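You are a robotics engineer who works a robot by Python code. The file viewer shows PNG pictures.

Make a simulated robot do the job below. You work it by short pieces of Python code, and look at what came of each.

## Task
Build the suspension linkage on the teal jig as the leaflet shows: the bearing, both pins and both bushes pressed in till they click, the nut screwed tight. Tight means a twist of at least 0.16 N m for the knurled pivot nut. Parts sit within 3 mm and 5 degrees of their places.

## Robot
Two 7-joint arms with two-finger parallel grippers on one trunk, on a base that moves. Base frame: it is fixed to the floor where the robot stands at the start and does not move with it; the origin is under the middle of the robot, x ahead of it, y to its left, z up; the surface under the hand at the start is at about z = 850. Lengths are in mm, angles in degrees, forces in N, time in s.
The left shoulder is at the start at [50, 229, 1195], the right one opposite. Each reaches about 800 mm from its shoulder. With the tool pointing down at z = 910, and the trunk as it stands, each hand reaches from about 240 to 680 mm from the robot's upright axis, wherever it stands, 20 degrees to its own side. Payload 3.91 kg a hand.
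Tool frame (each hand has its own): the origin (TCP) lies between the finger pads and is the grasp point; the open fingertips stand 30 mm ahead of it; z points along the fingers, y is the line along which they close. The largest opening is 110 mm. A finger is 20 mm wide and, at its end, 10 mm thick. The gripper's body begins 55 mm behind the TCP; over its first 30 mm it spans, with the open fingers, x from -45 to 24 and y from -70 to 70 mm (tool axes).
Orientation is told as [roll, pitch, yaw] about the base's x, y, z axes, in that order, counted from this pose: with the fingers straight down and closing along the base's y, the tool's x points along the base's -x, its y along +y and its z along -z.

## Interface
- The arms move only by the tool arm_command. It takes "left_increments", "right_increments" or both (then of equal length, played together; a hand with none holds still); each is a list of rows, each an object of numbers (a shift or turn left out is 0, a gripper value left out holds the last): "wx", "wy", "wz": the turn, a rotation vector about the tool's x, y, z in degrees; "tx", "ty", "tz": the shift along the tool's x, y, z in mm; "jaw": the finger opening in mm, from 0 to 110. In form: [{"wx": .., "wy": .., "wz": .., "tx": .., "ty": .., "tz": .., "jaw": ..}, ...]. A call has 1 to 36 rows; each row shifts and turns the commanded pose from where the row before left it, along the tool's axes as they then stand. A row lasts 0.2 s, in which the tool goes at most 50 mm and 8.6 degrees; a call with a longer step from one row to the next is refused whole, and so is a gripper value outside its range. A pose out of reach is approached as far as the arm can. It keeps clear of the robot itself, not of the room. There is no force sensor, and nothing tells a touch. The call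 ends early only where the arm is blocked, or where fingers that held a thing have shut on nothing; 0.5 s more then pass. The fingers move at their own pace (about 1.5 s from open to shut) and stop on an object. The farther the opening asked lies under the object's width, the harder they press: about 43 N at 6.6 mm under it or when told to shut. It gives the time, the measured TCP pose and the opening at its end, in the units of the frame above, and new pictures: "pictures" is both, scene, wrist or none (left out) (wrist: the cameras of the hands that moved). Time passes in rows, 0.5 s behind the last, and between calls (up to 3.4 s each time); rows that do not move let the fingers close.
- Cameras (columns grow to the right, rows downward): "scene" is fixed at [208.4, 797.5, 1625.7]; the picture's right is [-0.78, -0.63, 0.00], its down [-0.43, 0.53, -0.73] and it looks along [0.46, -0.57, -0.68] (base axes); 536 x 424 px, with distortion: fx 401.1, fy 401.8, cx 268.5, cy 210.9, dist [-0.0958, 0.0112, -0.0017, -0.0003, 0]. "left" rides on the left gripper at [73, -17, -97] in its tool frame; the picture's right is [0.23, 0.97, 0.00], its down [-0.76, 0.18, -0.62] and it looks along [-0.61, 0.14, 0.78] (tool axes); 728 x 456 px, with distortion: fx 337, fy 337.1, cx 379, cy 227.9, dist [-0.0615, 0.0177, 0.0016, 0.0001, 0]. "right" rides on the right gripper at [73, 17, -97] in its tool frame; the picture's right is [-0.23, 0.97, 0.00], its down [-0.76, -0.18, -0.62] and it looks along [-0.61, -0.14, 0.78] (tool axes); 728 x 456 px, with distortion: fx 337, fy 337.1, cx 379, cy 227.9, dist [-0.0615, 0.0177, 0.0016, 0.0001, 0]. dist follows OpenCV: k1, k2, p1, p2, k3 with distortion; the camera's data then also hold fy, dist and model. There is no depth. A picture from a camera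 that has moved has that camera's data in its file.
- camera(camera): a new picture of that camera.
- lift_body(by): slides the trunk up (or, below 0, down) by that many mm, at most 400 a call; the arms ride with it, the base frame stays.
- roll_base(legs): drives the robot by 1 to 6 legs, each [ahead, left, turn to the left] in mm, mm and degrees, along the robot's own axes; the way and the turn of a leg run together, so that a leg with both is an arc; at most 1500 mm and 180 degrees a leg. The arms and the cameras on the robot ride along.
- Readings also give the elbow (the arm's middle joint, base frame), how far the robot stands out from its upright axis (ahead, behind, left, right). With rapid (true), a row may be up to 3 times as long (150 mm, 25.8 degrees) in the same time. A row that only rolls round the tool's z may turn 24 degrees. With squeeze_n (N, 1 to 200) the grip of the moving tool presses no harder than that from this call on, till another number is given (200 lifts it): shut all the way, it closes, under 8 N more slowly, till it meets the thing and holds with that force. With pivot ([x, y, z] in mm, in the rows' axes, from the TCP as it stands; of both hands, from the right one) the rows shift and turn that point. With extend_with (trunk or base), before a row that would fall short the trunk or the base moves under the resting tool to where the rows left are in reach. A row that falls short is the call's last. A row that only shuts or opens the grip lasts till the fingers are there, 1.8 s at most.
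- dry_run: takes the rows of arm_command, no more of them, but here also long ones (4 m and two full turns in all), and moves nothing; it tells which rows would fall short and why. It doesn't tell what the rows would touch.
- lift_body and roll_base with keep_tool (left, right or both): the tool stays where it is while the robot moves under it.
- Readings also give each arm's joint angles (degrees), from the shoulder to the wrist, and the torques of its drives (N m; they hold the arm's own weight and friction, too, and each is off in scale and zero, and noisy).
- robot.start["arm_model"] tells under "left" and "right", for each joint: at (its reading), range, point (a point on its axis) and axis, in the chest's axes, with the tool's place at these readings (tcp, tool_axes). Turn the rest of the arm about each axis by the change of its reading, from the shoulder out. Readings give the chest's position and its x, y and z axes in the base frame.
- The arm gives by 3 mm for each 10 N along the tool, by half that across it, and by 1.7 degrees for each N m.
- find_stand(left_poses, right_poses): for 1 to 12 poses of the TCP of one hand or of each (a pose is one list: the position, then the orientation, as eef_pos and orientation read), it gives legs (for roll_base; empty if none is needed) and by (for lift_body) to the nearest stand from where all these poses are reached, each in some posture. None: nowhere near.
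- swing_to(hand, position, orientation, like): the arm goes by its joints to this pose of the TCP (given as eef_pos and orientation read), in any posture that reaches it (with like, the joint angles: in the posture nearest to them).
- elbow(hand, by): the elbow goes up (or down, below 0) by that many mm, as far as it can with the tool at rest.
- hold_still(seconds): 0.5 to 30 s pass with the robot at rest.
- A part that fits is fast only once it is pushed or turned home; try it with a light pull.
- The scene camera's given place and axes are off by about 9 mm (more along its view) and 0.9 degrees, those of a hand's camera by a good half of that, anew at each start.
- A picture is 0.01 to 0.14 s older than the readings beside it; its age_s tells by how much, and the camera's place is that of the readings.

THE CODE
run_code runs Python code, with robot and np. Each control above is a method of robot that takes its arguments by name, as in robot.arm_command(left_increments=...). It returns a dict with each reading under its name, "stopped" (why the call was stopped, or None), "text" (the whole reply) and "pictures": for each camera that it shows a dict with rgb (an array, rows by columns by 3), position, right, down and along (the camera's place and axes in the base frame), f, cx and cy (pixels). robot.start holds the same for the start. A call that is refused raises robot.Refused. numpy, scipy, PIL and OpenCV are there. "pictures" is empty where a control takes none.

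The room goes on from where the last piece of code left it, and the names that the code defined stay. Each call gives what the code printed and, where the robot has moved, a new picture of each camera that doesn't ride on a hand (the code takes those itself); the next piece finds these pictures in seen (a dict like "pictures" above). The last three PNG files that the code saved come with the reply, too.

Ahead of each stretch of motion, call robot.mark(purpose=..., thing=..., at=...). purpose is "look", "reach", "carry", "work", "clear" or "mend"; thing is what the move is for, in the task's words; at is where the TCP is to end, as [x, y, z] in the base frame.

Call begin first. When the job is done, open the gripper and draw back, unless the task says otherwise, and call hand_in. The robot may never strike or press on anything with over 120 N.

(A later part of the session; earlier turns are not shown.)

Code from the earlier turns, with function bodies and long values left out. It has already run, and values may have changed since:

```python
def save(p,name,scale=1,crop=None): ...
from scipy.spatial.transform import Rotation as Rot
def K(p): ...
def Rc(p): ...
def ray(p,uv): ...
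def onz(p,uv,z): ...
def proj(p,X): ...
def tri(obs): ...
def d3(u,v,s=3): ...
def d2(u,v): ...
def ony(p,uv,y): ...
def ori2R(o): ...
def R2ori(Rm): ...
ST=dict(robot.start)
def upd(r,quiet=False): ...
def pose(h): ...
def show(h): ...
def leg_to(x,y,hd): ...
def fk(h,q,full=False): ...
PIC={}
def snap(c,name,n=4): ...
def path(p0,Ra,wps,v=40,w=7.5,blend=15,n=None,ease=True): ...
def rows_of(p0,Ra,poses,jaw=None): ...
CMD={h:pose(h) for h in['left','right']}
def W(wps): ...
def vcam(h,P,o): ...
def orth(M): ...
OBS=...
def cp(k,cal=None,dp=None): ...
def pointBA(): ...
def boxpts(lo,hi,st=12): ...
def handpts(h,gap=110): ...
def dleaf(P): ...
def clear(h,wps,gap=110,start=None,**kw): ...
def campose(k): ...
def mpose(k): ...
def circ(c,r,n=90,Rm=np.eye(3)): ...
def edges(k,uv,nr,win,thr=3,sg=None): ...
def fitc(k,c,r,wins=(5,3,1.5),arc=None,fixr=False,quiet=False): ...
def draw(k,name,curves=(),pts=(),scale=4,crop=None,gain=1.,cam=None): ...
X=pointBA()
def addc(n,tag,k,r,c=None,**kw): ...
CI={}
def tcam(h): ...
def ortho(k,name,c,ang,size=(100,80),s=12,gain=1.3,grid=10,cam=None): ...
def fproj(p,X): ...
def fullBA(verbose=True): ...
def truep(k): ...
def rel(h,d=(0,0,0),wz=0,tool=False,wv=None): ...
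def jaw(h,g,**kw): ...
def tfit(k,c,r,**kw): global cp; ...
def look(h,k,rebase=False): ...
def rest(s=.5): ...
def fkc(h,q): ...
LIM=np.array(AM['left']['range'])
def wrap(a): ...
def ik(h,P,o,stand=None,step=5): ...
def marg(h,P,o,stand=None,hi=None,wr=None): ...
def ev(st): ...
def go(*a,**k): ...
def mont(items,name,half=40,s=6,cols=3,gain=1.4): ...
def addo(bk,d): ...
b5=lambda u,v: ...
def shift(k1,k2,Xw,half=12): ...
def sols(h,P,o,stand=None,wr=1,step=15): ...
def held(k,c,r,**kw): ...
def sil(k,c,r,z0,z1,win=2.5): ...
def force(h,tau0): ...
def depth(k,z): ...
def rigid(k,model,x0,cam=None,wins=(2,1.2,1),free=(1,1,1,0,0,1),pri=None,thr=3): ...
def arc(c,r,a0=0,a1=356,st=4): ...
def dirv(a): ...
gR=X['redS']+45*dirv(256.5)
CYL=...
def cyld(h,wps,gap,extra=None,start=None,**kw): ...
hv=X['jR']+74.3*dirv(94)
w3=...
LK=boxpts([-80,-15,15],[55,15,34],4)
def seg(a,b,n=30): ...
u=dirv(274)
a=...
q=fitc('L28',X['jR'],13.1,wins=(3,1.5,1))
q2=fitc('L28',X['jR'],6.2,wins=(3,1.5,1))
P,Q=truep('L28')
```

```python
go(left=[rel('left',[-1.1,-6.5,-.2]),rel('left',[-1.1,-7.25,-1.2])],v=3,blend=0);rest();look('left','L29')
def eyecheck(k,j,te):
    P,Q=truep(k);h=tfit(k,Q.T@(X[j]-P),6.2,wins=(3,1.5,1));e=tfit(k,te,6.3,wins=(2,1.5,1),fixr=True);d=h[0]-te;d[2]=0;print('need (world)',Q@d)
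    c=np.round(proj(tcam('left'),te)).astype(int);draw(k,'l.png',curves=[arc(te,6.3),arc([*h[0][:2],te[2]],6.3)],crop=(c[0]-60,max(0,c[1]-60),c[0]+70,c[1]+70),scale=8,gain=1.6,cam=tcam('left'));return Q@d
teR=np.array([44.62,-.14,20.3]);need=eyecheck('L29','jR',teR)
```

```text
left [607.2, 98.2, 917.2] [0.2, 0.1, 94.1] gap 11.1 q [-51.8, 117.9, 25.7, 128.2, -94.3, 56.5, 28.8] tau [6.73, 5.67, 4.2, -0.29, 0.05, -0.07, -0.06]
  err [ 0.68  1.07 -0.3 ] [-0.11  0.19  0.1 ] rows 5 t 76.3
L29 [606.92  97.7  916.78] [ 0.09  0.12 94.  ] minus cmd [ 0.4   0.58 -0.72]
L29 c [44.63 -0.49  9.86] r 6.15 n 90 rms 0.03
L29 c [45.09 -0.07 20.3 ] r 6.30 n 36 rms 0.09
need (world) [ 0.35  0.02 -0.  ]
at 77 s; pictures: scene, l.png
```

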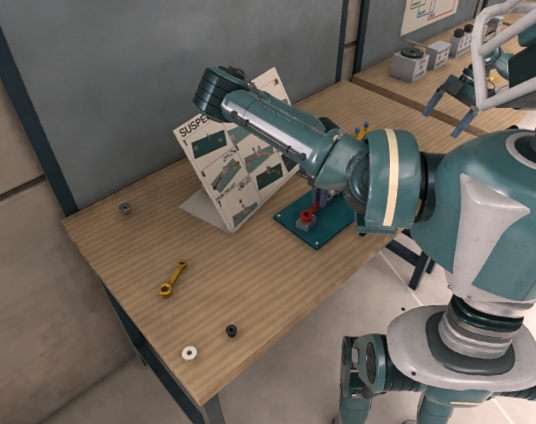

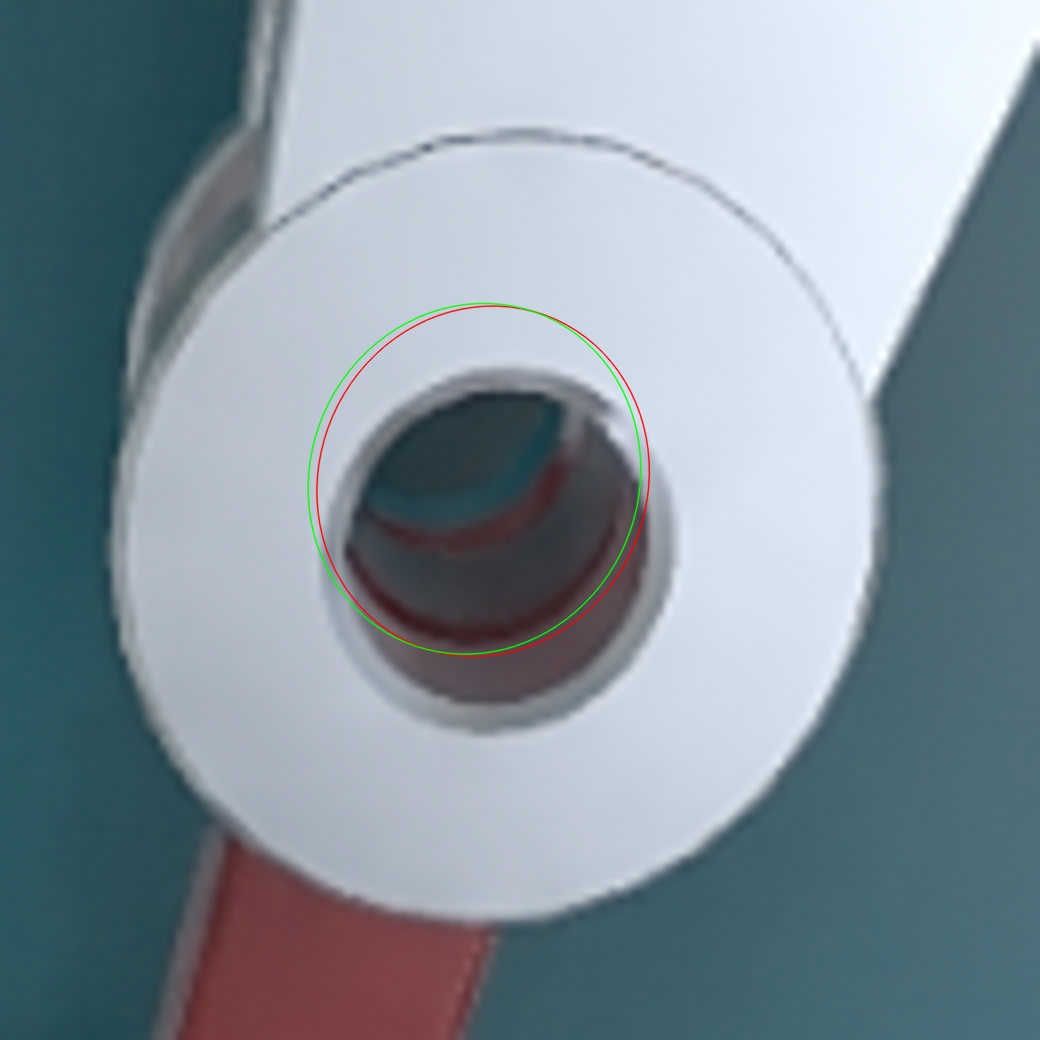

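```python
go(left=[rel('left',[.25,0,-.5])],n=1)
robot.mark(purpose='clear',thing='red link',at=[612,110,960])
jaw('left',32);look('left','L30');eyecheck('L30','jR',teR);save(PIC['L30'],'a.png',3.5,(250,0,520,320))
gY=X['yelS']+38*dirv(110.6);print(gY)
for y in(110.6,290.6):print(y);sols('left',[gY[0],gY[1],883],[0,0,y])
sY=X['jY']+66*dirv(234.6);eY=X['jY']+38*dirv(234.6)
for st in[None,(190,150,-57,1193),(200,100,-57,1193),(200,100,-57,1140),(215,100,-60,1140),(170,80,-60,1140),(170,60,-55,1140),(150,60,-60,1160)]:
    print(st,[marg('left',[P[0],P[1],917],[0,0,y],st,True,1)[0] for P in(sY,eY) for y in(234.6,54.6)],[marg('left',P,[0,0,y],st,True,1)[0] for P,y in[([696,-326,920],100),([704,-276,920],100),([611,53,940],94),([595,-10,940],94)]],[marg('left',P,[0,0,y],st,False,1)[0] for P,y in[([696,-326,920],100),([704,-276,920],100),([611,53,940],94),([595,-10,940],94)]])
```

```text
left [607.1, 98.2, 917.2] [0.1, 0.1, 94.0] gap 11.1 q [-51.8, 117.9, 25.7, 128.2, -94.4, 56.5, 28.8] tau [7.11, 4.66, 4.12, -0.11, 0.03, -0.03, 0.0]
  err [0.33 1.07 0.2 ] [-0.11  0.09 -0.  ] rows 1 t 77.1
left [607.2, 98.2, 917.2] [0.2, 0.1, 94.0] gap 31.9 q [-51.8, 117.9, 25.7, 128.2, -94.4, 56.5, 28.8] tau [6.79, 5.45, 3.93, -0.02, 0.04, -0.02, -0.01]
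L30 [606.9   97.74 916.77] [ 0.14  0.12 94.01] minus cmd [ 0.13  0.62 -0.23]
L30 c [44.66 -0.47  9.86] r 6.14 n 90 rms 0.04
L30 c [45.13 -0.23 20.3 ] r 6.30 n 39 rms 0.09
need (world) [ 0.33 -0.02 -0.  ]
[749.78 487.2  862.16]
110.6
[ -38.   32.   71.  101. -131.  108.  -59.] 7 [463. 523. 990.]
[ -51.   36.   69.  101. -120.   99.  -52.] 15 [ 460.  558. 1036.]
[ 168.   57.  101.  101.    9.   22. -105.] 2 [ 641.  414. 1344.]
[ 148.   54.  107.  101.   42.   27. -130.] 22 [ 665.  363. 1333.]
[ 131.   50.  111.  101.   63.   36. -144.] 28 [ 683.  313. 1309.]
[ 115.   46.  113.  101.   77.   47. -150.] 22 [ 694.  269. 1273.]
[ 101.   41.  113.  101.   87.   59. -152.] 20 [ 697.  234. 1227.]
[  87.   37.  112.  101.   96.   71. -152.] 20 [ 692.  210. 1174.]
[  74.   33.  110.  101.  105.   82. -149.] 23 [ 680.  198. 1119.]
[  61.   29.  106.  101.  115.   93. -145.] 22 [ 660.  200. 1064.]
[  49.   26.  102.  101.  125.  103. -140.] 12 [ 635.  216. 1014.]
[  36.   24.   98.  101.  137.  112. -132.] 3 [606. 243. 972.]
[ 129.  144. -111.  101. -120.   99.  -52.] 3 [ 460.  558. 1036.]
[ 116.  140. -113.  101. -110.   88.  -47.] 7 [ 465.  582. 1089.]
[ 102.  136. -113.  101. -101.   77.  -44.] 11 [ 478.  594. 1144.]
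[  86.  131. -112.  101.  -92.   65.  -43.] 16 [ 497.  592. 1199.]
[  69.  127. -109.  101.  -83.   54.  -43.] 20 [ 523.  576. 1249.]
[  51.  124. -103.  101.  -71.   42.  -47.] 23 [ 552.  549. 1291.]
[ 30. 122. -95. 101. -54.  32. -56.] 25 [ 583.  511. 1322.]
[  9. 122. -87. 101. -28.  24. -75.] 25 [ 613.  465. 1340.]
[ -12.  123.  -79.  101.    9.   22. -105.] 24 [ 641.  414. 1344.]
[ -32.  126.  -73.  101.   42.   27. -130.] 21 [ 665.  363. 1333.]
[ -49.  130.  -69.  101.   63.   36. -144.] 17 [ 683.  313. 1309.]
290.6
[ -38.   32.   71.  101. -131.  108.  121.] 7 [463. 523. 990.]
[ -51.   36.   69.  101. -120.   99.  128.] 15 [ 460.  558. 1036.]
[168.  57. 101. 101.   9.  22.  75.] 2 [ 641.  414. 1344.]
[148.  54. 107. 101.  42.  27.  50.] 22 [ 665.  363. 1333.]
[131.  50. 111. 101.  63.  36.  36.] 36 [ 683.  313. 1309.]
[115.  46. 113. 101.  77.  47.  30.] 34 [ 694.  269. 1273.]
[101.  41. 113. 101.  87.  59.  28.] 34 [ 697.  234. 1227.]
[ 87.  37. 112. 101.  96.  71.  28.] 35 [ 692.  210. 1174.]
[ 74.  33. 110. 101. 105.  82.  31.] 33 [ 680.  198. 1119.]
[ 61.  29. 106. 101. 115.  93.  35.] 22 [ 660.  200. 1064.]
[ 49.  26. 102. 101. 125. 103.  40.] 12 [ 635.  216. 1014.]
[ 36.  24.  98. 101. 137. 112.  48.] 3 [606. 243. 972.]
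[ 129.  144. -111.  101. -120.   99.  128.] 3 [ 460.  558. 1036.]
[ 116.  140. -113.  101. -110.   88.  133.] 7 [ 465.  582. 1089.]
[ 102.  136. -113.  101. -101.   77.  136.] 11 [ 478.  594. 1144.]
[  86.  131. -112.  101.  -92.   65.  137.] 16 [ 497.  592. 1199.]
[  69.  127. -109.  101.  -83.   54.  137.] 20 [ 523.  576. 1249.]
[  51.  124. -103.  101.  -71.   42.  133.] 23 [ 552.  549. 1291.]
[ 30. 122. -95. 101. -54.  32. 124.] 25 [ 583.  511. 1322.]
[  9. 122. -87. 101. -28.  24. 105.] 25 [ 613.  465. 1340.]
[-12. 123. -79. 101.   9.  22.  75.] 24 [ 641.  414. 1344.]
[-32. 126. -73. 101.  42.  27.  50.] 21 [ 665.  363. 1333.]
[-49. 130. -69. 101.  63.  36.  36.] 17 [ 683.  313. 1309.]
None [-3, -3, 0, 0] [-99, -99, 16, 6] [-99, -99, 22, 32]
(190, 150, -57, 1193) [-5, 3, -5, 7] [-99, -22, 10, 15] [-99, 33, 10, 18]
(200, 100, -57, 1193) [1, 8, -2, 11] [-21, -13, 3, 9] [38, 40, 3, 9]
(200, 100, -57, 1140) [-4, 12, -2, 10] [-18, -9, 1, 7] [34, 35, 1, 7]
(215, 100, -60, 1140) [1, 8, -3, 6] [-13, -5, -3, 3] [36, 37, -3, 3]
(170, 80, -60, 1140) [1, 9, 4, 8] [-11, -4, 2, 6] [35, 35, 2, 6]
(170, 60, -55, 1140) [1, 10, 6, 9] [-15, -6, 4, 8] [36, 36, 4, 8]
(150, 60, -60, 1160) [3, 10, 6, 9] [-10, -3, 5, 8] [36, 38, 5, 8]
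at 78 s; pictures: scene, l.png, a.png
```

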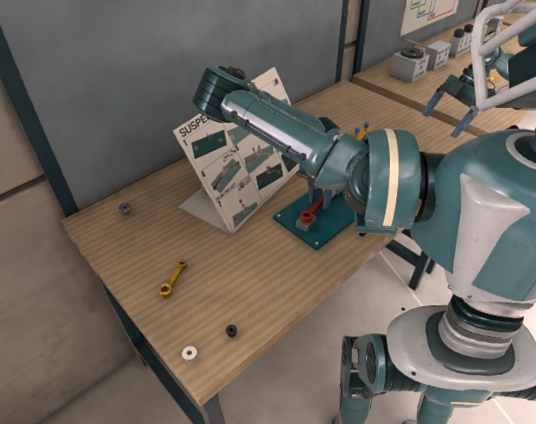

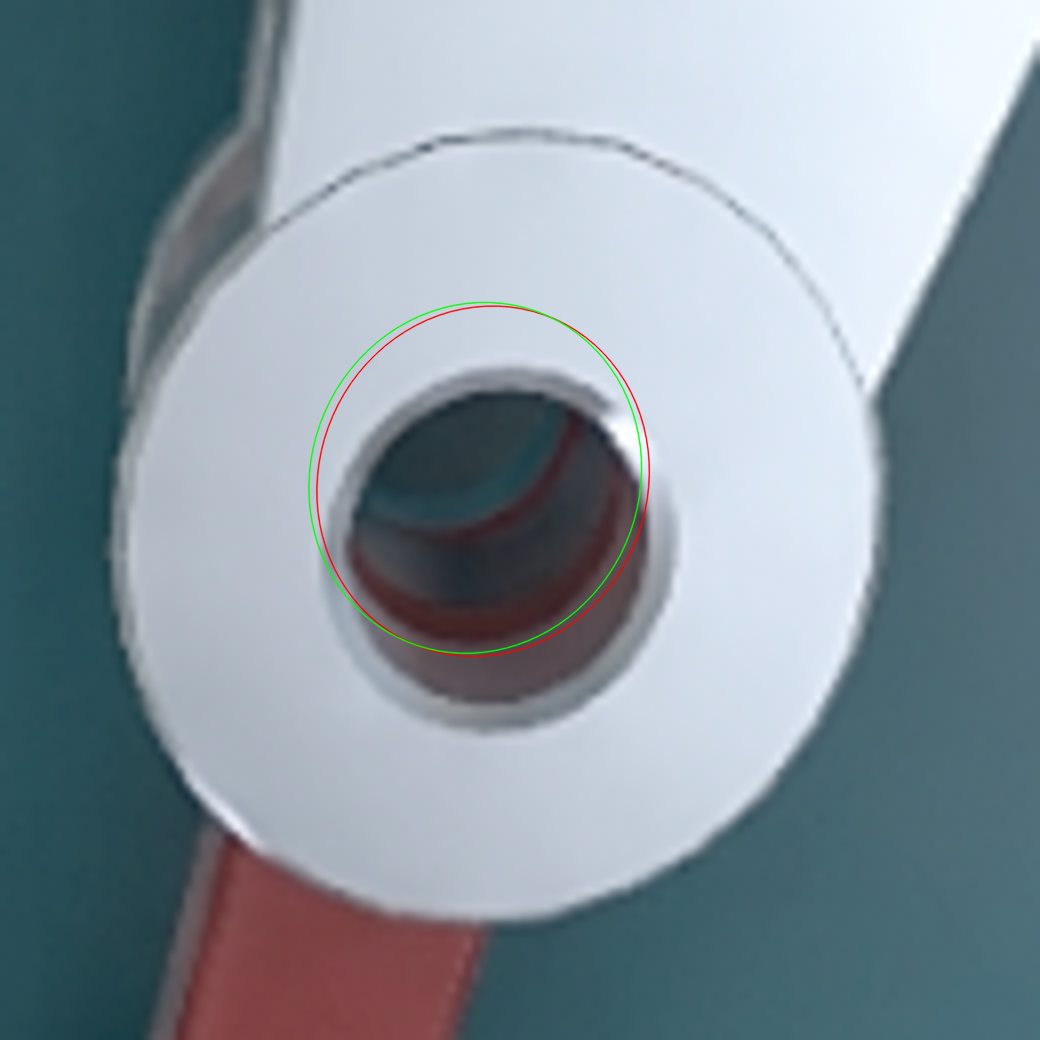

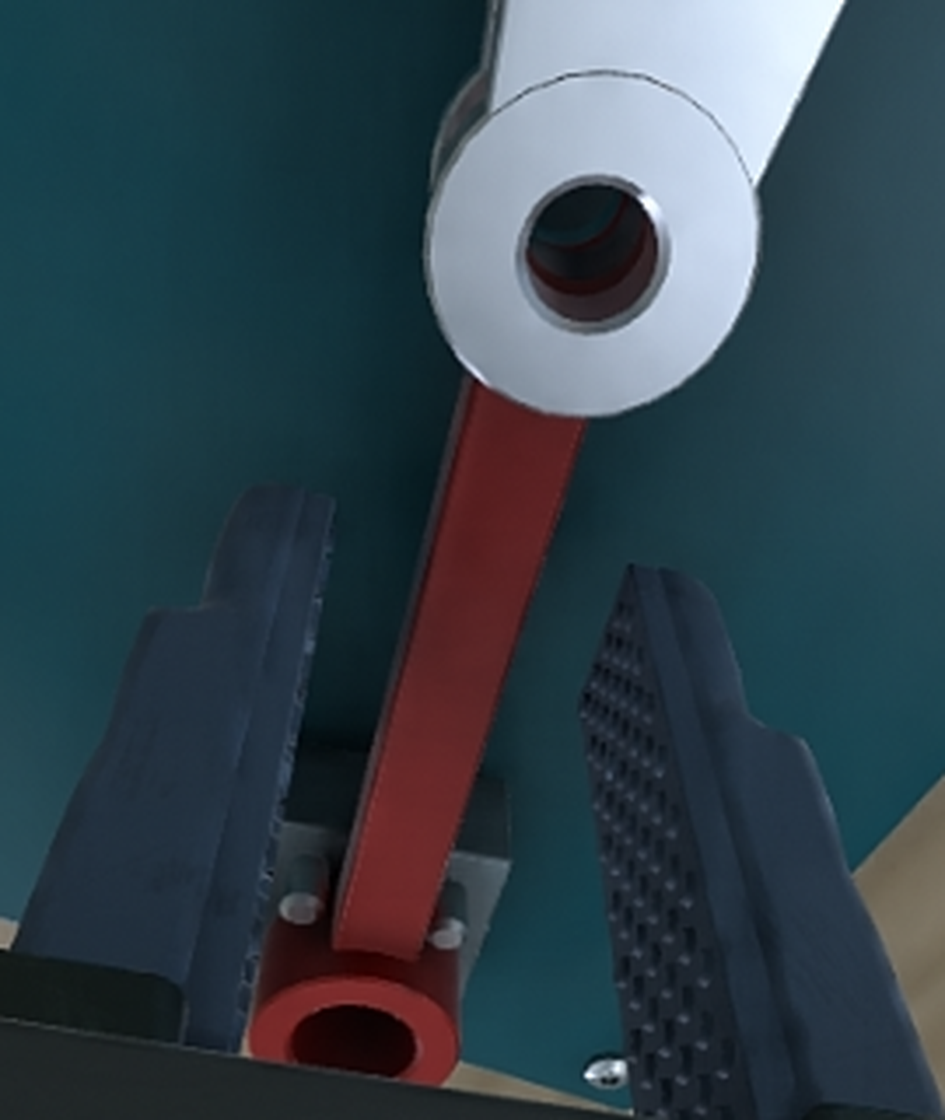

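```python
def near(h,P,o,like,stand=None):
    q,E=ik(h,P,o,stand,2);m=np.minimum(q-LIM[:,0],LIM[:,1]-q).min(1);d=np.linalg.norm(q-like,axis=1)+1e4*(m<1);return q[d.argmin()]
qa=near('left',[635,130,990],[0,0,96],[-48,105,33,128,-90,72,22]);qb=near('left',[750,480,975],[0,0,110.6],[70,125,-105,104,-85,62,-43]);print(qa,qb)
for s in np.linspace(0,1,13):
    P,Q,pts,_=fk('left',qa+(qb-qa)*s,True);print(P.round(),R2ori(Q).round(),pts[3].round(),round(dleaf(P+handpts('left',32)@Q.T)))
for zc in(925,945):
  for y1,y2 in[(110.6,234.6)]:
    ww=[([612,105,960],[0,0,94]),([700,300,950],[0,0,100]),([gY[0],gY[1],920],[0,0,y1]),([gY[0],gY[1],884],[0,0,y1]),([700,380,zc],[0,0,130]),([690,200,zc],[0,0,170]),([690,0,zc],[0,0,200]),([sY[0],sY[1],zc],[0,0,y2]),([sY[0],sY[1],917],[0,0,y2])]
    go(left=ww,dry=True,n=36,blend=5)
```

```text
[-42.58  97.72  36.89 130.19 -89.48  81.8   18.1 ] [ 69.73 134.82 -92.38 105.9  -80.39  70.09 -43.31]
[635. 129. 990.] [-0.  0. 96.] [ 678.  423. 1223.] 128
[650. 133. 991.] [-2. -2. 92.] [ 678.  419. 1240.] 115
[669. 142. 995.] [-4. -4. 90.] [ 674.  419. 1259.] 100
[ 691.  156. 1002.] [-5. -6. 89.] [ 667.  423. 1278.] 83
[ 716.  177. 1011.] [-7. -8. 89.] [ 657.  432. 1296.] 66
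[ 740.  204. 1021.] [ -9. -10.  90.] [ 643.  445. 1312.] 49
[ 761.  238. 1032.] [-10. -11.  92.] [ 625.  462. 1323.] 34
[ 778.  277. 1041.] [-11. -11.  95.] [ 606.  482. 1330.] 21
[ 789.  320. 1046.] [-10. -10.  98.] [ 584.  504. 1331.] 15
[ 791.  366. 1043.] [ -9.  -9. 101.] [ 560.  527. 1325.] 40
[ 786.  410. 1031.] [ -7.  -7. 105.] [ 536.  549. 1312.] 35
[ 772.  449. 1008.] [ -4.  -4. 108.] [ 511.  569. 1291.] 50
[751. 479. 975.] [ -0.  -0. 110.] [ 488.  586. 1264.] 85
36 rows every row is in reach
36 rows every row is in reach
at 78 s; pictures: scene
```

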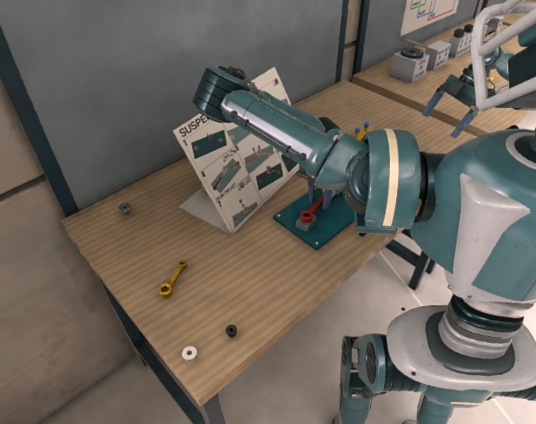

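```python
CMD['left']=(CMD['left'][0]+[.3,.8,-.2],Rot.from_rotvec([-.05,.08,.05],degrees=True).as_matrix()@CMD['left'][1])
CYL['redB']=(603.6,163,15.5,901.5)
gY=X['yelS']+27*dirv(110.6)
w1=[([607.5,98.5,955],[0,0,94]),([700,300,960],[0,0,102]),([gY[0]-3,gY[1]-8,920],[0,0,110.6])]
clear('left',w1,gap=32,blend=12);cyld('left',w1,32,blend=12)
robot.mark(purpose='reach',thing='yellow link',at=[float(gY[0]),float(gY[1]),883])
go(left=w1,blend=12)
look('left','L31');a=fitc('L31',X['yelS'],6.3,wins=(3,1.5,1));b=fitc('L31',X['yelB'],14.5,wins=(3,1.5,1))
assert np.linalg.norm(a[0]-X['yelS'])<2.5
go(left=[([gY[0],gY[1],883.3],[0,0,110.6])],v=20);rest()
look('left','L32');P,Q=truep('L32')
a=tfit('L32',Q.T@(X['yelS']-P),6.3,wins=(3,1.5,1));b=tfit('L32',Q.T@(X['yelB']-P),9.7,wins=(3,1.5,1))
draw('L32','l.png',pts=[a[2],b[2]],crop=(250,0,520,320),scale=3.5,gain=1.3)
```

```text
leaflet 26 other hand 277 zmin 889.8
{'post': 70.8, 'hub': 56.8, 'R': 23.6, 'Y': 85.1, 'D': 85.8, 'bush1': 92.9, 'redB': 24.5}
left [749.2, 469.1, 918.9] [0.1, 0.1, 110.3] gap 31.9 q [-53.8, 38.1, 72.3, 105.1, -115.5, 102.7, -47.7] tau [-3.27, 8.19, 4.73, 3.32, -0.02, -0.15, 0.01]
  err [-1.45  0.2  -1.1 ] [-0.13  0.06 -0.3 ] rows 13 t 81.1
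L31 [749.73 469.04 919.46] [  0.09   0.09 110.39] minus cmd [-0.92  0.14 -0.54]
L31 c [763.66 451.19 862.16] r 6.36 n 89 rms 0.06
L31 c [734.18 530.39 868.  ] r 14.52 n 55 rms 0.13
left [753.5, 476.7, 884.9] [0.0, 0.0, 110.3] gap 31.9 q [-52.8, 37.1, 67.5, 101.2, -118.0, 97.2, -50.0] tau [-2.94, 7.77, 4.74, 3.19, 0.0, -0.16, -0.07]
  err [-0.15 -0.2   1.6 ] [ 0.   0.  -0.3] rows 4 t 82.4
L32 [753.38 476.46 884.66] [  0.03   0.   110.43] minus cmd [-0.27 -0.45  1.36]
L32 c [26.53 -0.45 22.5 ] r 6.45 n 87 rms 0.06
L32 c [-57.94  -0.59  16.65] r 8.90 n 85 rms 0.08
at 83 s; pictures: scene, l.png
```

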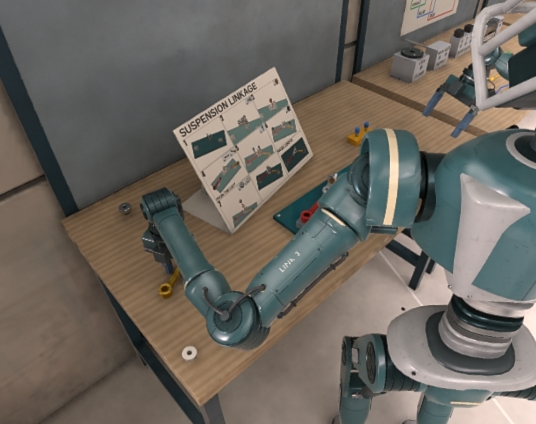

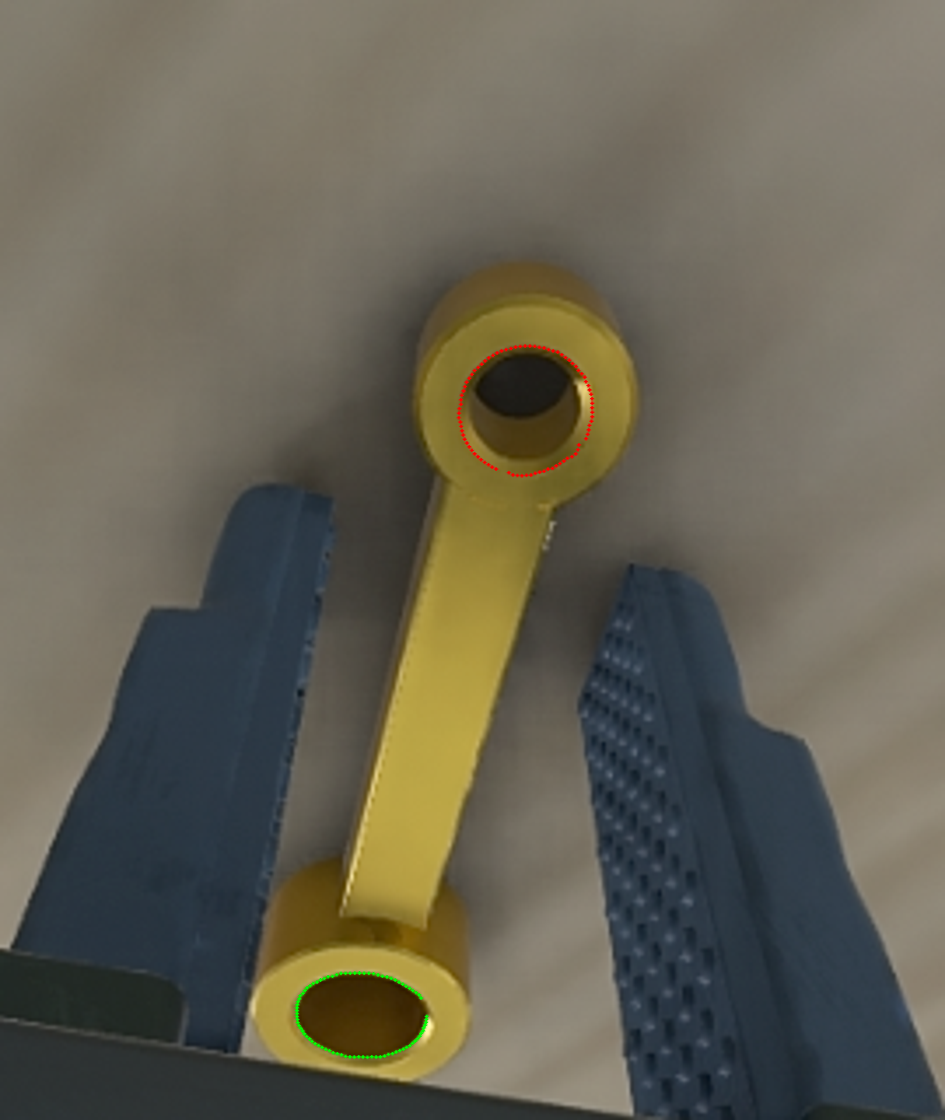

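```python
go(left=[rel('left',[0,-.4,1],tool=True)],n=1,jl=0);jaw('left',0);look('left','L33');P,Q=truep('L33');zpick=P[2]
teY=tfit('L33',[26.5,0,zpick-862.16],6.4,wins=(3,1.5,1))[0]
sY=X['jY']+(teY[0]+26)*dirv(234.6);eY=X['jY']+teY[0]*dirv(234.6);print(sY,eY)
LK=np.r_[boxpts([-73,-15,15],[-43,15,34],4),boxpts([-43,-6,21],[16,6,34],4),np.concatenate([arc([teY[0],0,z],10.8,st=15) for z in(21,27,34)])]
for zc in(948,):
    w3=[([748,470,925],[0,0,110.6]),([680,340,zc-10],[0,0,135]),([640,170,zc],[0,0,165]),([545,50,zc],[0,0,205]),([sY[0]-8,sY[1]-3,zc],[0,0,234.6]),([sY[0],sY[1],932],[0,0,234.6])]
    clear('left',w3,gap=14,blend=12);cyld('left',w3,14,LK,blend=12)
    for ex in([([sY[0],sY[1],917],[0,0,234.6]),([eY[0],eY[1],917],[0,0,234.6])],[([520,-130,900],[0,0,200])]):go(left=w3+ex,dry=True,blend=12)
```

```text
left [753.0, 478.3, 882.2] [0.0, 0.0, 110.4] gap 10.6 q [-52.7, 37.2, 67.3, 100.9, -118.1, 97.0, -50.1] tau [-2.79, 9.09, 4.55, 3.36, 0.05, -0.14, 0.0]
  err [-1.02  1.26 -0.1 ] [ 0.   0.  -0.2] rows 1 t 83.7
left [753.1, 478.2, 882.2] [0.0, 0.0, 110.4] gap 10.6 q [-52.7, 37.2, 67.3, 100.9, -118.1, 97.0, -50.1] tau [-2.85, 8.97, 4.73, 3.3, 0.08, -0.1, -0.01]
L33 [753.44 477.41 882.28] [  0.03  -0.02 110.46] minus cmd [-0.58  0.37 -0.02]
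L33 c [27.23 -0.21 20.12] r 6.39 n 83 rms 0.06
[564.47 -53.99 904.4 ] [579.53 -32.79 904.4 ]
leaflet 31 other hand 159 zmin 857.4
{'post': 26.0, 'hub': 12.0, 'R': 12.2, 'Y': 3.4, 'D': 39.6, 'bush1': 45.3, 'redB': 11.9}
22 rows every row is in reach
26 rows every row is in reach
at 84 s; pictures: scene
```

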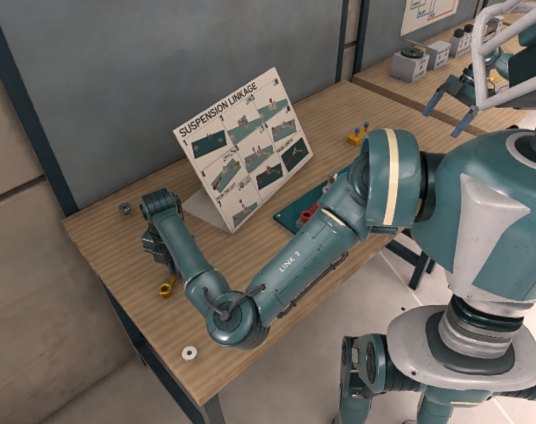

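```python
robot.mark(purpose='carry',thing='yellow link',at=[float(eY[0]),float(eY[1]),915.5])
w3=[([748,470,925],[0,0,110.6]),([675,340,940],[0,0,135]),([640,170,950],[0,0,165]),([545,50,950],[0,0,205]),([sY[0]-8,sY[1]+3,948],[0,0,233]),([sY[0]-.7,sY[1]-1,934],[0,0,234.6])]
r=go(left=w3+[([520,-130,900],[0,0,200])],dry=True,blend=12);assert 'every' in r['text']
go(left=w3,blend=12);rest();print(ST['left_elbow'])
look('left','L34');P,Q=truep('L34');a=tfit('L34',teY,6.4,wins=(3,1.5,1));h=tfit('L34',Q.T@(X['jY']-P),6.2,wins=(4,2,1));fitc('L34',X['jY'],6.2,wins=(4,2,1))
draw('L34','l.png',curves=[circ(X['jY'],11.2),circ(X['Yp1'],3),circ(X['Yp2'],3),np.array([X['Yc%d'%i] for i in(1,2,3,4)]),circ(X['sFR'],4),circ(X['sNR'],4)],scale=2)
save(look('right','R14'),'r.png',8,(340,120,460,250))
```

```text
25 rows every row is in reach
left [563.2, -56.2, 934.1] [0.4, 0.1, -125.5] gap 10.6 q [46.6, 34.3, -46.6, 106.8, -121.6, 112.0, 164.1] tau [9.99, 2.86, 4.17, 4.07, 0.05, -0.15, -0.06]
  err [-0.57 -1.21  0.1 ] [-0.15 -0.38 -0.1 ] rows 21 t 88.8
[643.2, 217.4, 1023.3]
L34 [564.8  -55.62 932.99] [   0.37    0.13 -125.62] minus cmd [ 1.04 -0.63 -1.01]
L34 c [27.38 -0.18 20.12] r 6.40 n 85 rms 0.04
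L34 c [54.49 -2.18 28.71] r 5.82 n 66 rms 0.09
L34 c [594.97 -10.11 904.4 ] r 5.82 n 67 rms 0.10
R14 [ 440.51 -262.02 1049.38] [  0.26 -31.85  61.64] minus cmd [-0.28  1.    0.05]
at 89 s; pictures: scene, l.png, r.png
```

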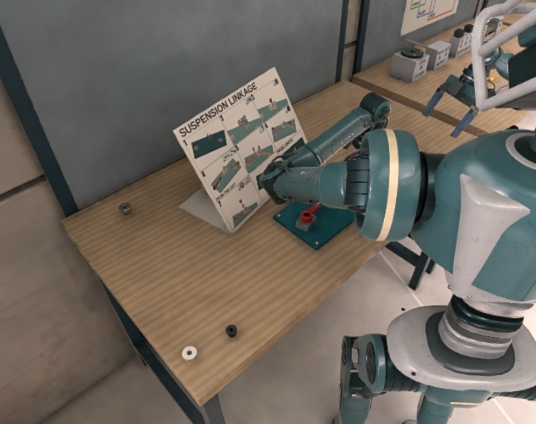

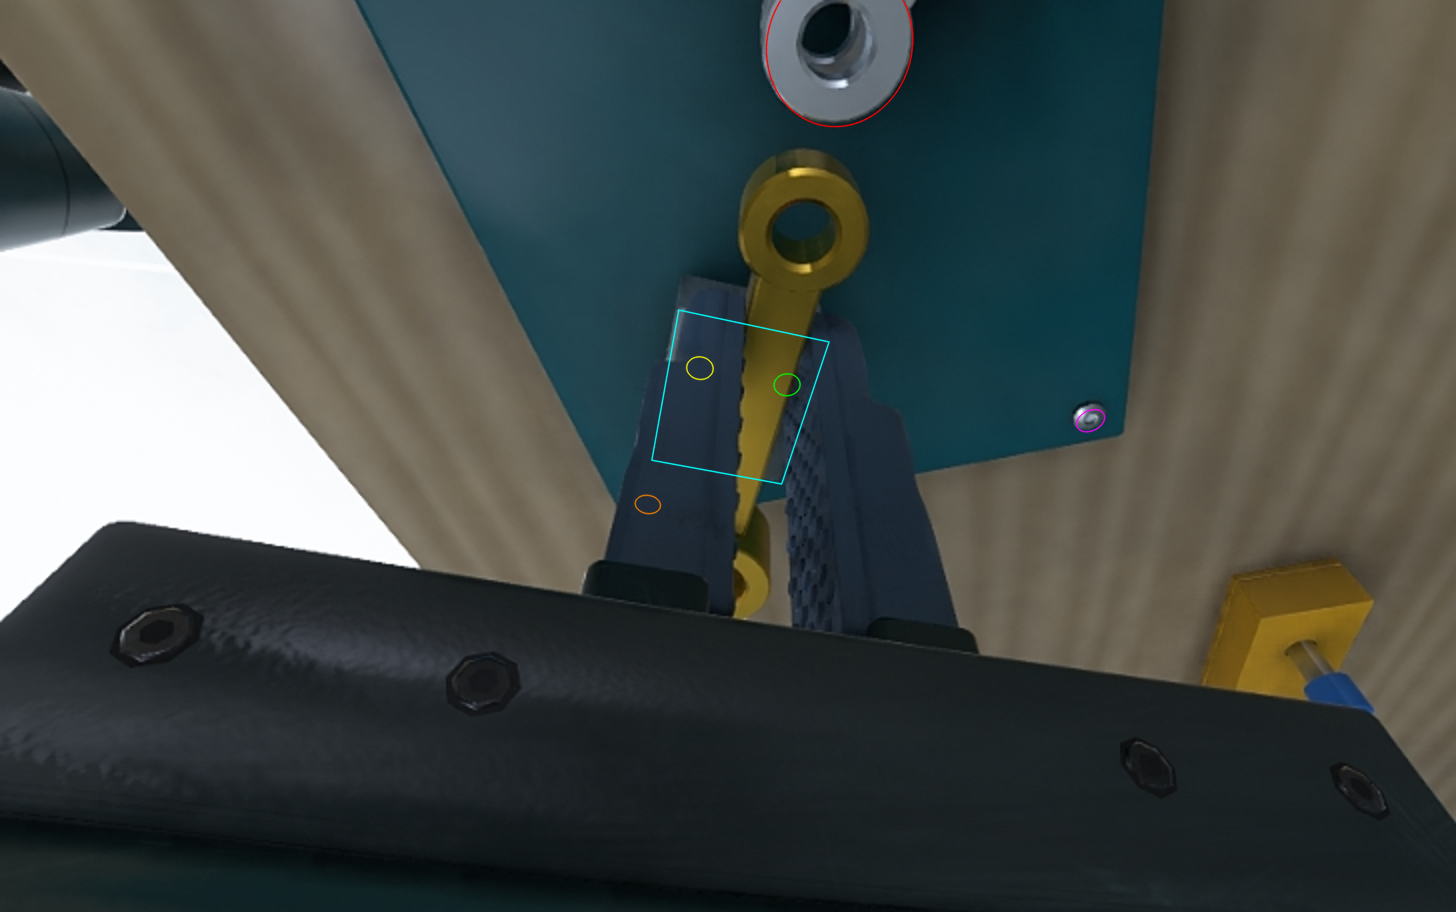

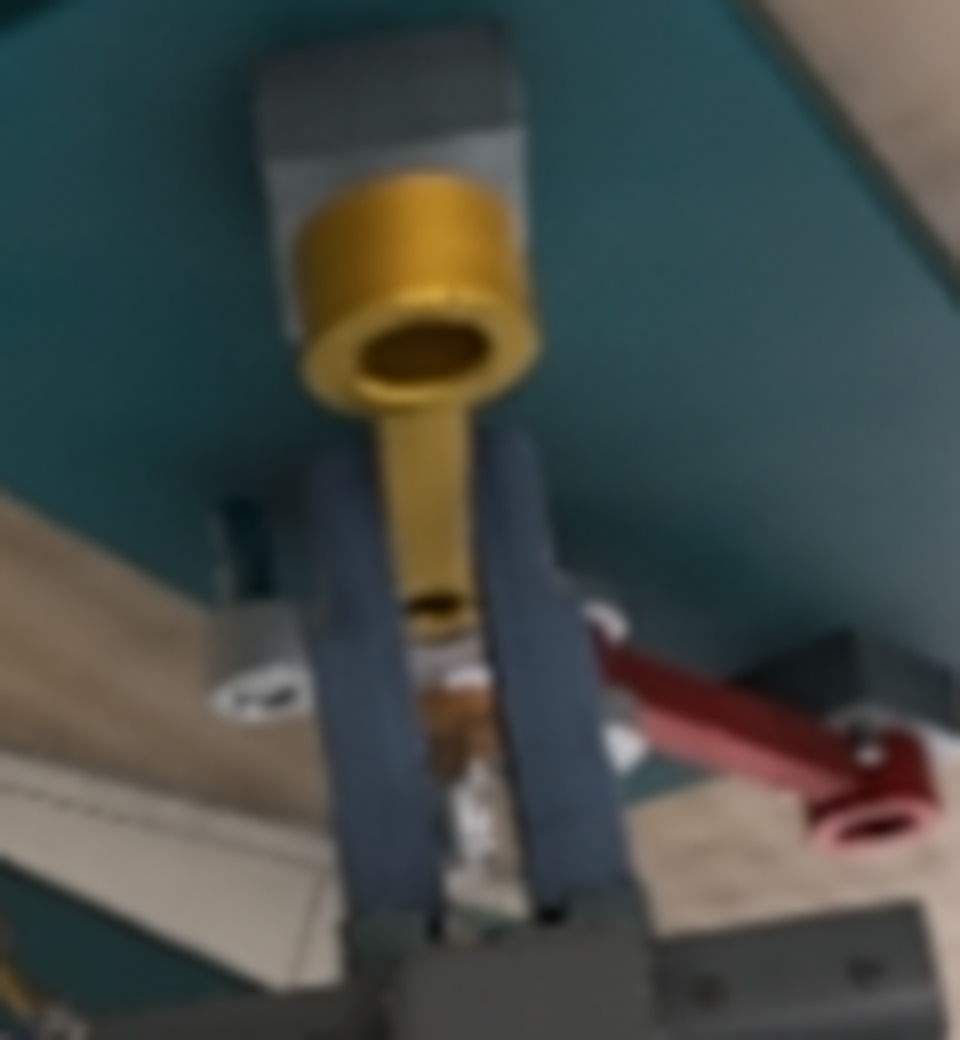

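```python
ho=tfit('L34',h[0],11.2,wins=(1.5,1.2,1));pg=Q.T@((X['Yp1']+X['Yp2'])/2-P);print(pg)
d=Q@[1,-1.6,0];d[2]=0
wv=[.12,.33,.3]
go(left=[rel('left',d+[0,0,-5],wv=wv)],v=3);rest()
look('left','L35');P,Q=truep('L35');h=tfit('L35',Q.T@(X['jY']-P),6.2,wins=(2.5,1.5,1));ho=tfit('L35',h[0],11.2,wins=(1.5,1.2,1));pg=Q.T@((X['Yp1']+X['Yp2'])/2-P);print(pg,Q.T@(X['jY']-P))
if abs(ho[0][1]+.2)<.7:
    go(left=[rel('left',[0,0,zpick+34.4-P[2]])],v=5);rest()
    look('left','L36');P,Q=truep('L36');a=tfit('L36',teY,6.4,wins=(2,1.5,1));h=tfit('L36',Q.T@(X['jY']-P),6.2,wins=(2.5,1.5,1));ho=tfit('L36',h[0],11.2,wins=(1.5,1.2,1))
    draw('L36','l.png',pts=[a[2],h[2],ho[2]],crop=(300,0,520,200),scale=5,gain=1.3);save(look('right','R15'),'r.png',8,(340,120,460,250))
```

```text
L34 c [55.05 -2.36 28.71] r 11.52 n 52 rms 0.08
[-15.41  -1.44  41.77]
left [563.9, -53.4, 929.6] [-0.3, -0.1, -125.2] gap 10.6 q [48.1, 36.3, -49.6, 106.8, -119.0, 109.2, 165.6] tau [9.59, 1.75, 4.39, 3.27, 0.0, -0.15, -0.06]
  err [ 0.85 -0.16  0.6 ] [-0.03 -0.03 -0.1 ] rows 4 t 90.2
L35 [563.71 -53.77 929.6 ] [  -0.3    -0.13 -125.13] minus cmd [ 0.66 -0.53  0.6 ]
L35 c [53.71  0.77 25.08] r 5.85 n 75 rms 0.09
L35 c [54.14  0.63 25.08] r 11.29 n 58 rms 0.07
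[-16.09   0.84  38.46] [53.54  1.12 25.08]
at 91 s; pictures: scene
```

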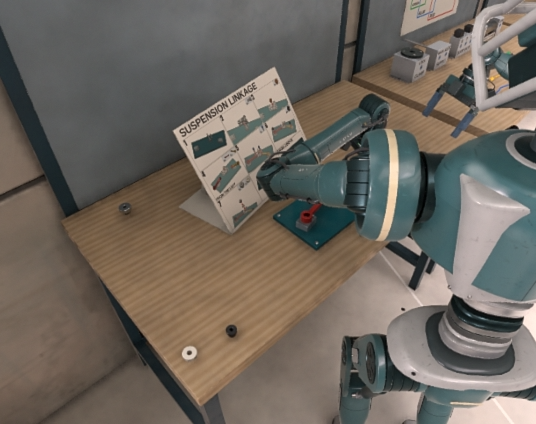

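```python
d=Q@[.5,.5,0];d[2]=0
go(left=[rel('left',d+[0,0,-2],wv=[-.05,-.15,-.1]),rel('left',d+[0,0,zpick+34.4-P[2]],wv=[-.05,-.15,-.1])],v=5,blend=0);rest()
look('left','L36');P,Q=truep('L36');a=tfit('L36',teY,6.4,wins=(2,1.5,1));h=tfit('L36',Q.T@(X['jY']-P),6.2,wins=(2.5,1.5,1));ho=tfit('L36',h[0],11.2,wins=(1.5,1.2,1))
draw('L36','l.png',pts=[a[2],h[2],ho[2]],crop=(300,0,520,200),scale=5,gain=1.3);save(look('right','R15'),'r.png',8,(340,120,460,250))
```

```text
left [563.2, -53.7, 918.0] [-0.2, -0.2, -125.2] gap 10.6 q [46.8, 36.5, -50.2, 106.5, -120.3, 107.5, 165.2] tau [9.26, 2.79, 4.2, 4.08, 0.3, 0.26, -0.02]
  err [-0.54 -0.58  1.93] [-0.12  0.1  -0.  ] rows 5 t 92.1
L36 [563.31 -53.13 917.72] [  -0.17   -0.21 -125.15] minus cmd [-0.43 -0.01  1.64]
L36 c [27.38 -0.17 20.12] r 6.41 n 88 rms 0.04
L36 c [53.16  1.49 13.12] r 5.88 n 65 rms 0.07
L36 c [53.05  1.25 13.12] r 11.31 n 63 rms 0.07
R15 [ 440.66 -262.12 1049.23] [  0.27 -31.85  61.63] minus cmd [-0.13  0.9  -0.1 ]
at 93 s; pictures: scene, l.png, r.png
```

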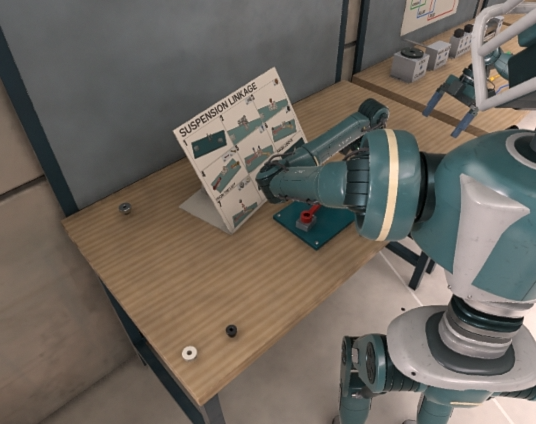

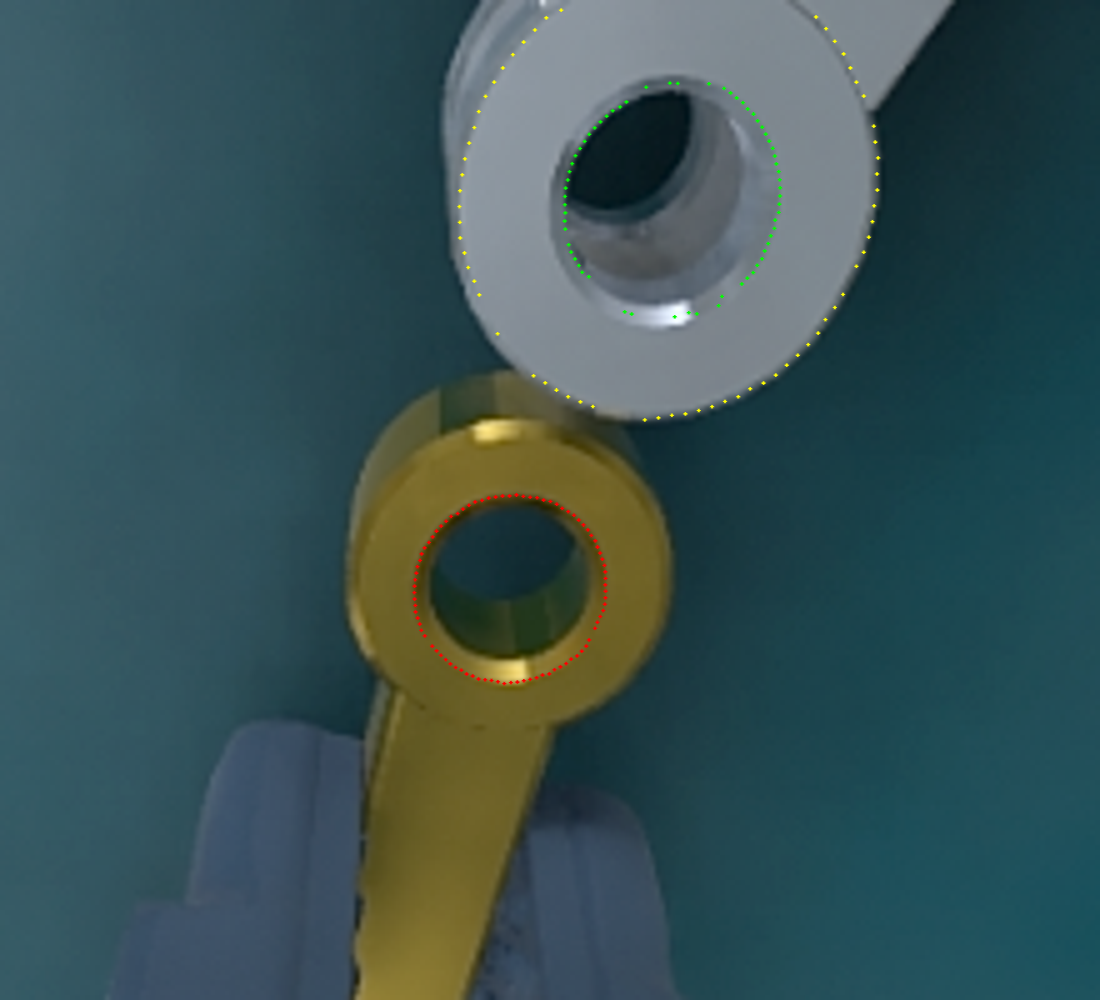

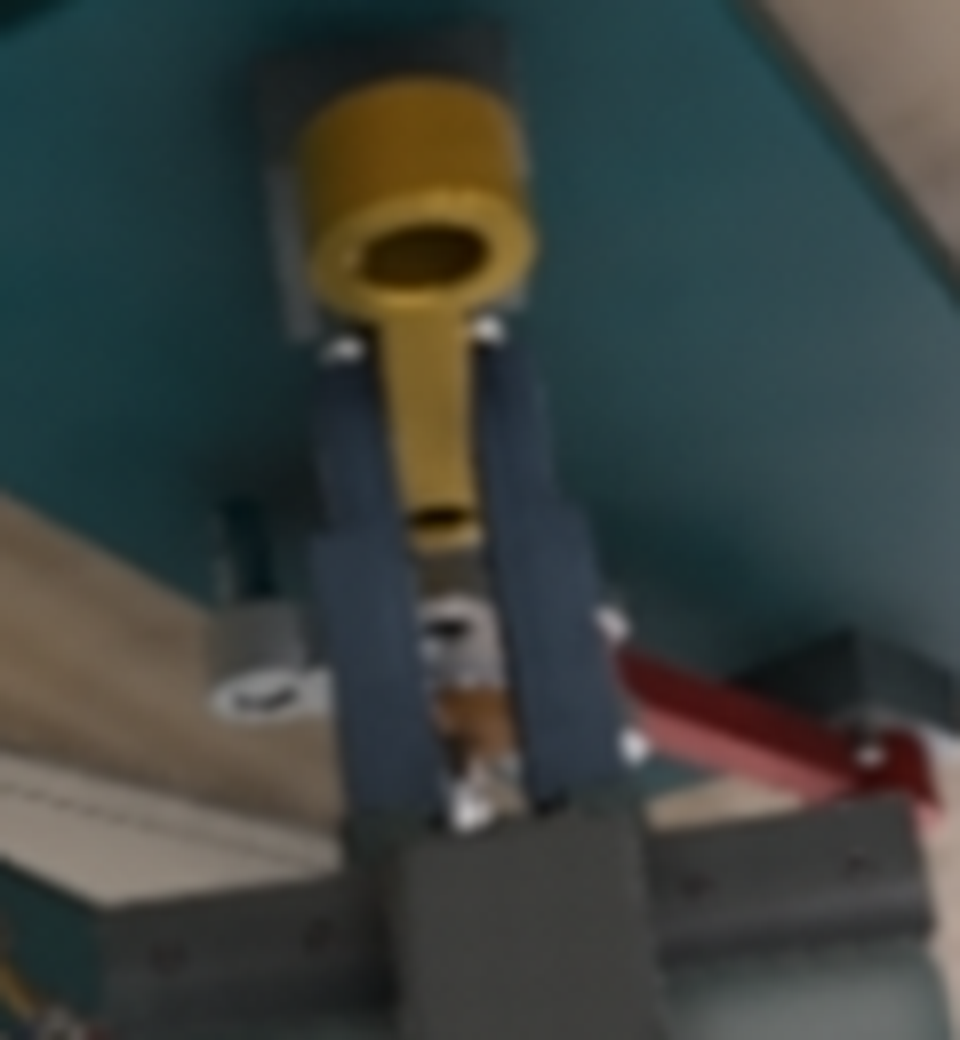

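```python
go(left=[rel('left',[1.2,1.1,.9],tool=True)],n=2);rest()
look('left','L37');P,Q=truep('L37');a=tfit('L37',teY,6.4,wins=(2,1.5,1));ho=tfit('L37',Q.T@(X['jY']-P),11.2,wins=(2.5,1.2,1));h=tfit('L37',ho[0],6.2,wins=(1,1,1))
save(look('right','R16'),'r.png',8,(340,120,460,250))
```

```text
left [564.0, -52.3, 915.4] [-0.4, -0.2, -125.2] gap 10.6 q [46.7, 36.6, -50.3, 106.1, -120.3, 107.3, 164.7] tau [9.64, 3.01, 4.63, 3.61, 0.07, -0.13, -0.04]
  err [-1.33  0.47  0.23] [-0.    0.26 -0.  ] rows 2 t 93.2
L37 [564.3  -52.28 915.84] [  -0.35   -0.12 -125.19] minus cmd [-1.04  0.5   0.67]
L37 c [27.38 -0.17 20.12] r 6.40 n 89 rms 0.04
L37 c [51.9   0.43 11.33] r 11.38 n 38 rms 0.09
L37 c [51.98  0.26 11.33] r 6.07 n 55 rms 0.09
R16 [ 440.56 -261.97 1049.33] [  0.26 -31.85  61.64] minus cmd [-0.23  1.05 -0.  ]
at 94 s; pictures: scene, r.png
```

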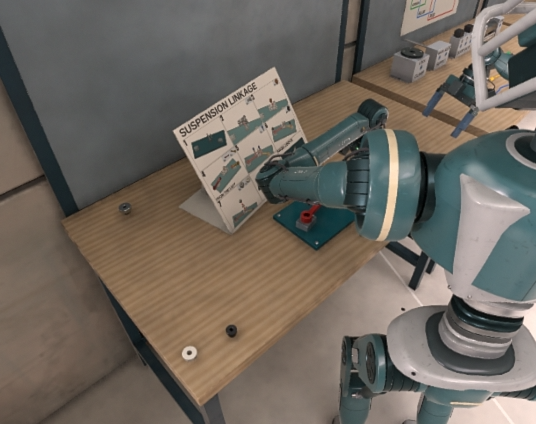

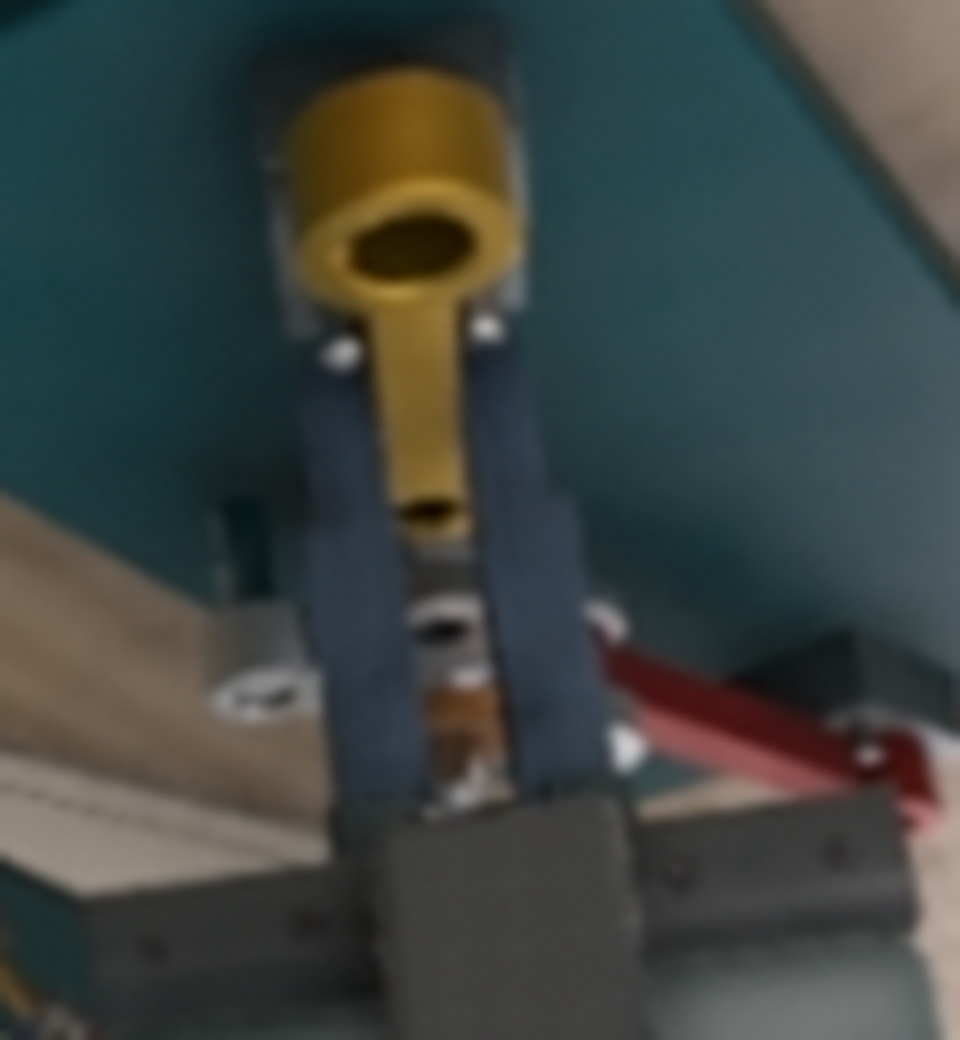

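```python
u=dirv(54.6);s_=dirv(-35.4)
go(left=[rel('left',u*7+s_*.3)],v=4)
look('left','L38');P,Q=truep('L38');ho=tfit('L38',Q.T@(X['jY']-P),11.2,wins=(2.5,1.2,1))
if ho[0][0]<46.5:
    go(left=[rel('left',u*(ho[0][0]-27.38-.8)+s_*(ho[0][1]+.17)*.7)],v=5);rest()
    look('left','L39');teY=np.array([27.38,-.17,20.12]);need=eyecheck('L39','jY',teY);P,Q=truep('L39');ho=tfit('L39',Q.T@(X['jY']-P),11.2,wins=(2.5,1.2,1))
```

```text
left [568.3, -47.2, 914.4] [-0.4, -0.1, -125.2] gap 10.6 q [46.2, 37.9, -49.8, 106.9, -119.9, 107.1, 164.3] tau [9.2, 3.14, 4.55, 3.55, 0.04, -0.05, -0.02]
  err [-1.33  0.04 -0.77] [ 0.08  0.2  -0.  ] rows 4 t 94.8
L38 [569.11 -47.49 915.35] [  -0.35   -0.12 -125.18] minus cmd [-0.52 -0.25  0.18]
L38 c [45.12 -0.31 10.85] r 11.26 n 81 rms 0.08
left [579.1, -32.8, 915.0] [-0.4, -0.1, -125.2] gap 10.6 q [44.9, 40.8, -48.7, 108.7, -119.0, 106.4, 163.3] tau [9.47, 3.74, 4.67, 3.09, 0.11, -0.02, -0.07]
  err [-0.27  0.58 -0.17] [ 0.08  0.2  -0.  ] rows 5 t 96.3
L39 [579.53 -33.08 914.71] [  -0.26   -0.16 -125.13] minus cmd [ 0.16  0.3  -0.46]
L39 c [27.82 -0.6  10.24] r 5.93 n 65 rms 0.09
L39 c [27.84 -0.59 20.12] r 6.30 n 32 rms 0.10
need (world) [-0.1  0.6  0. ]
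L39 c [27.73 -0.64 10.24] r 11.28 n 53 rms 0.10
at 97 s; pictures: scene, l.png
```

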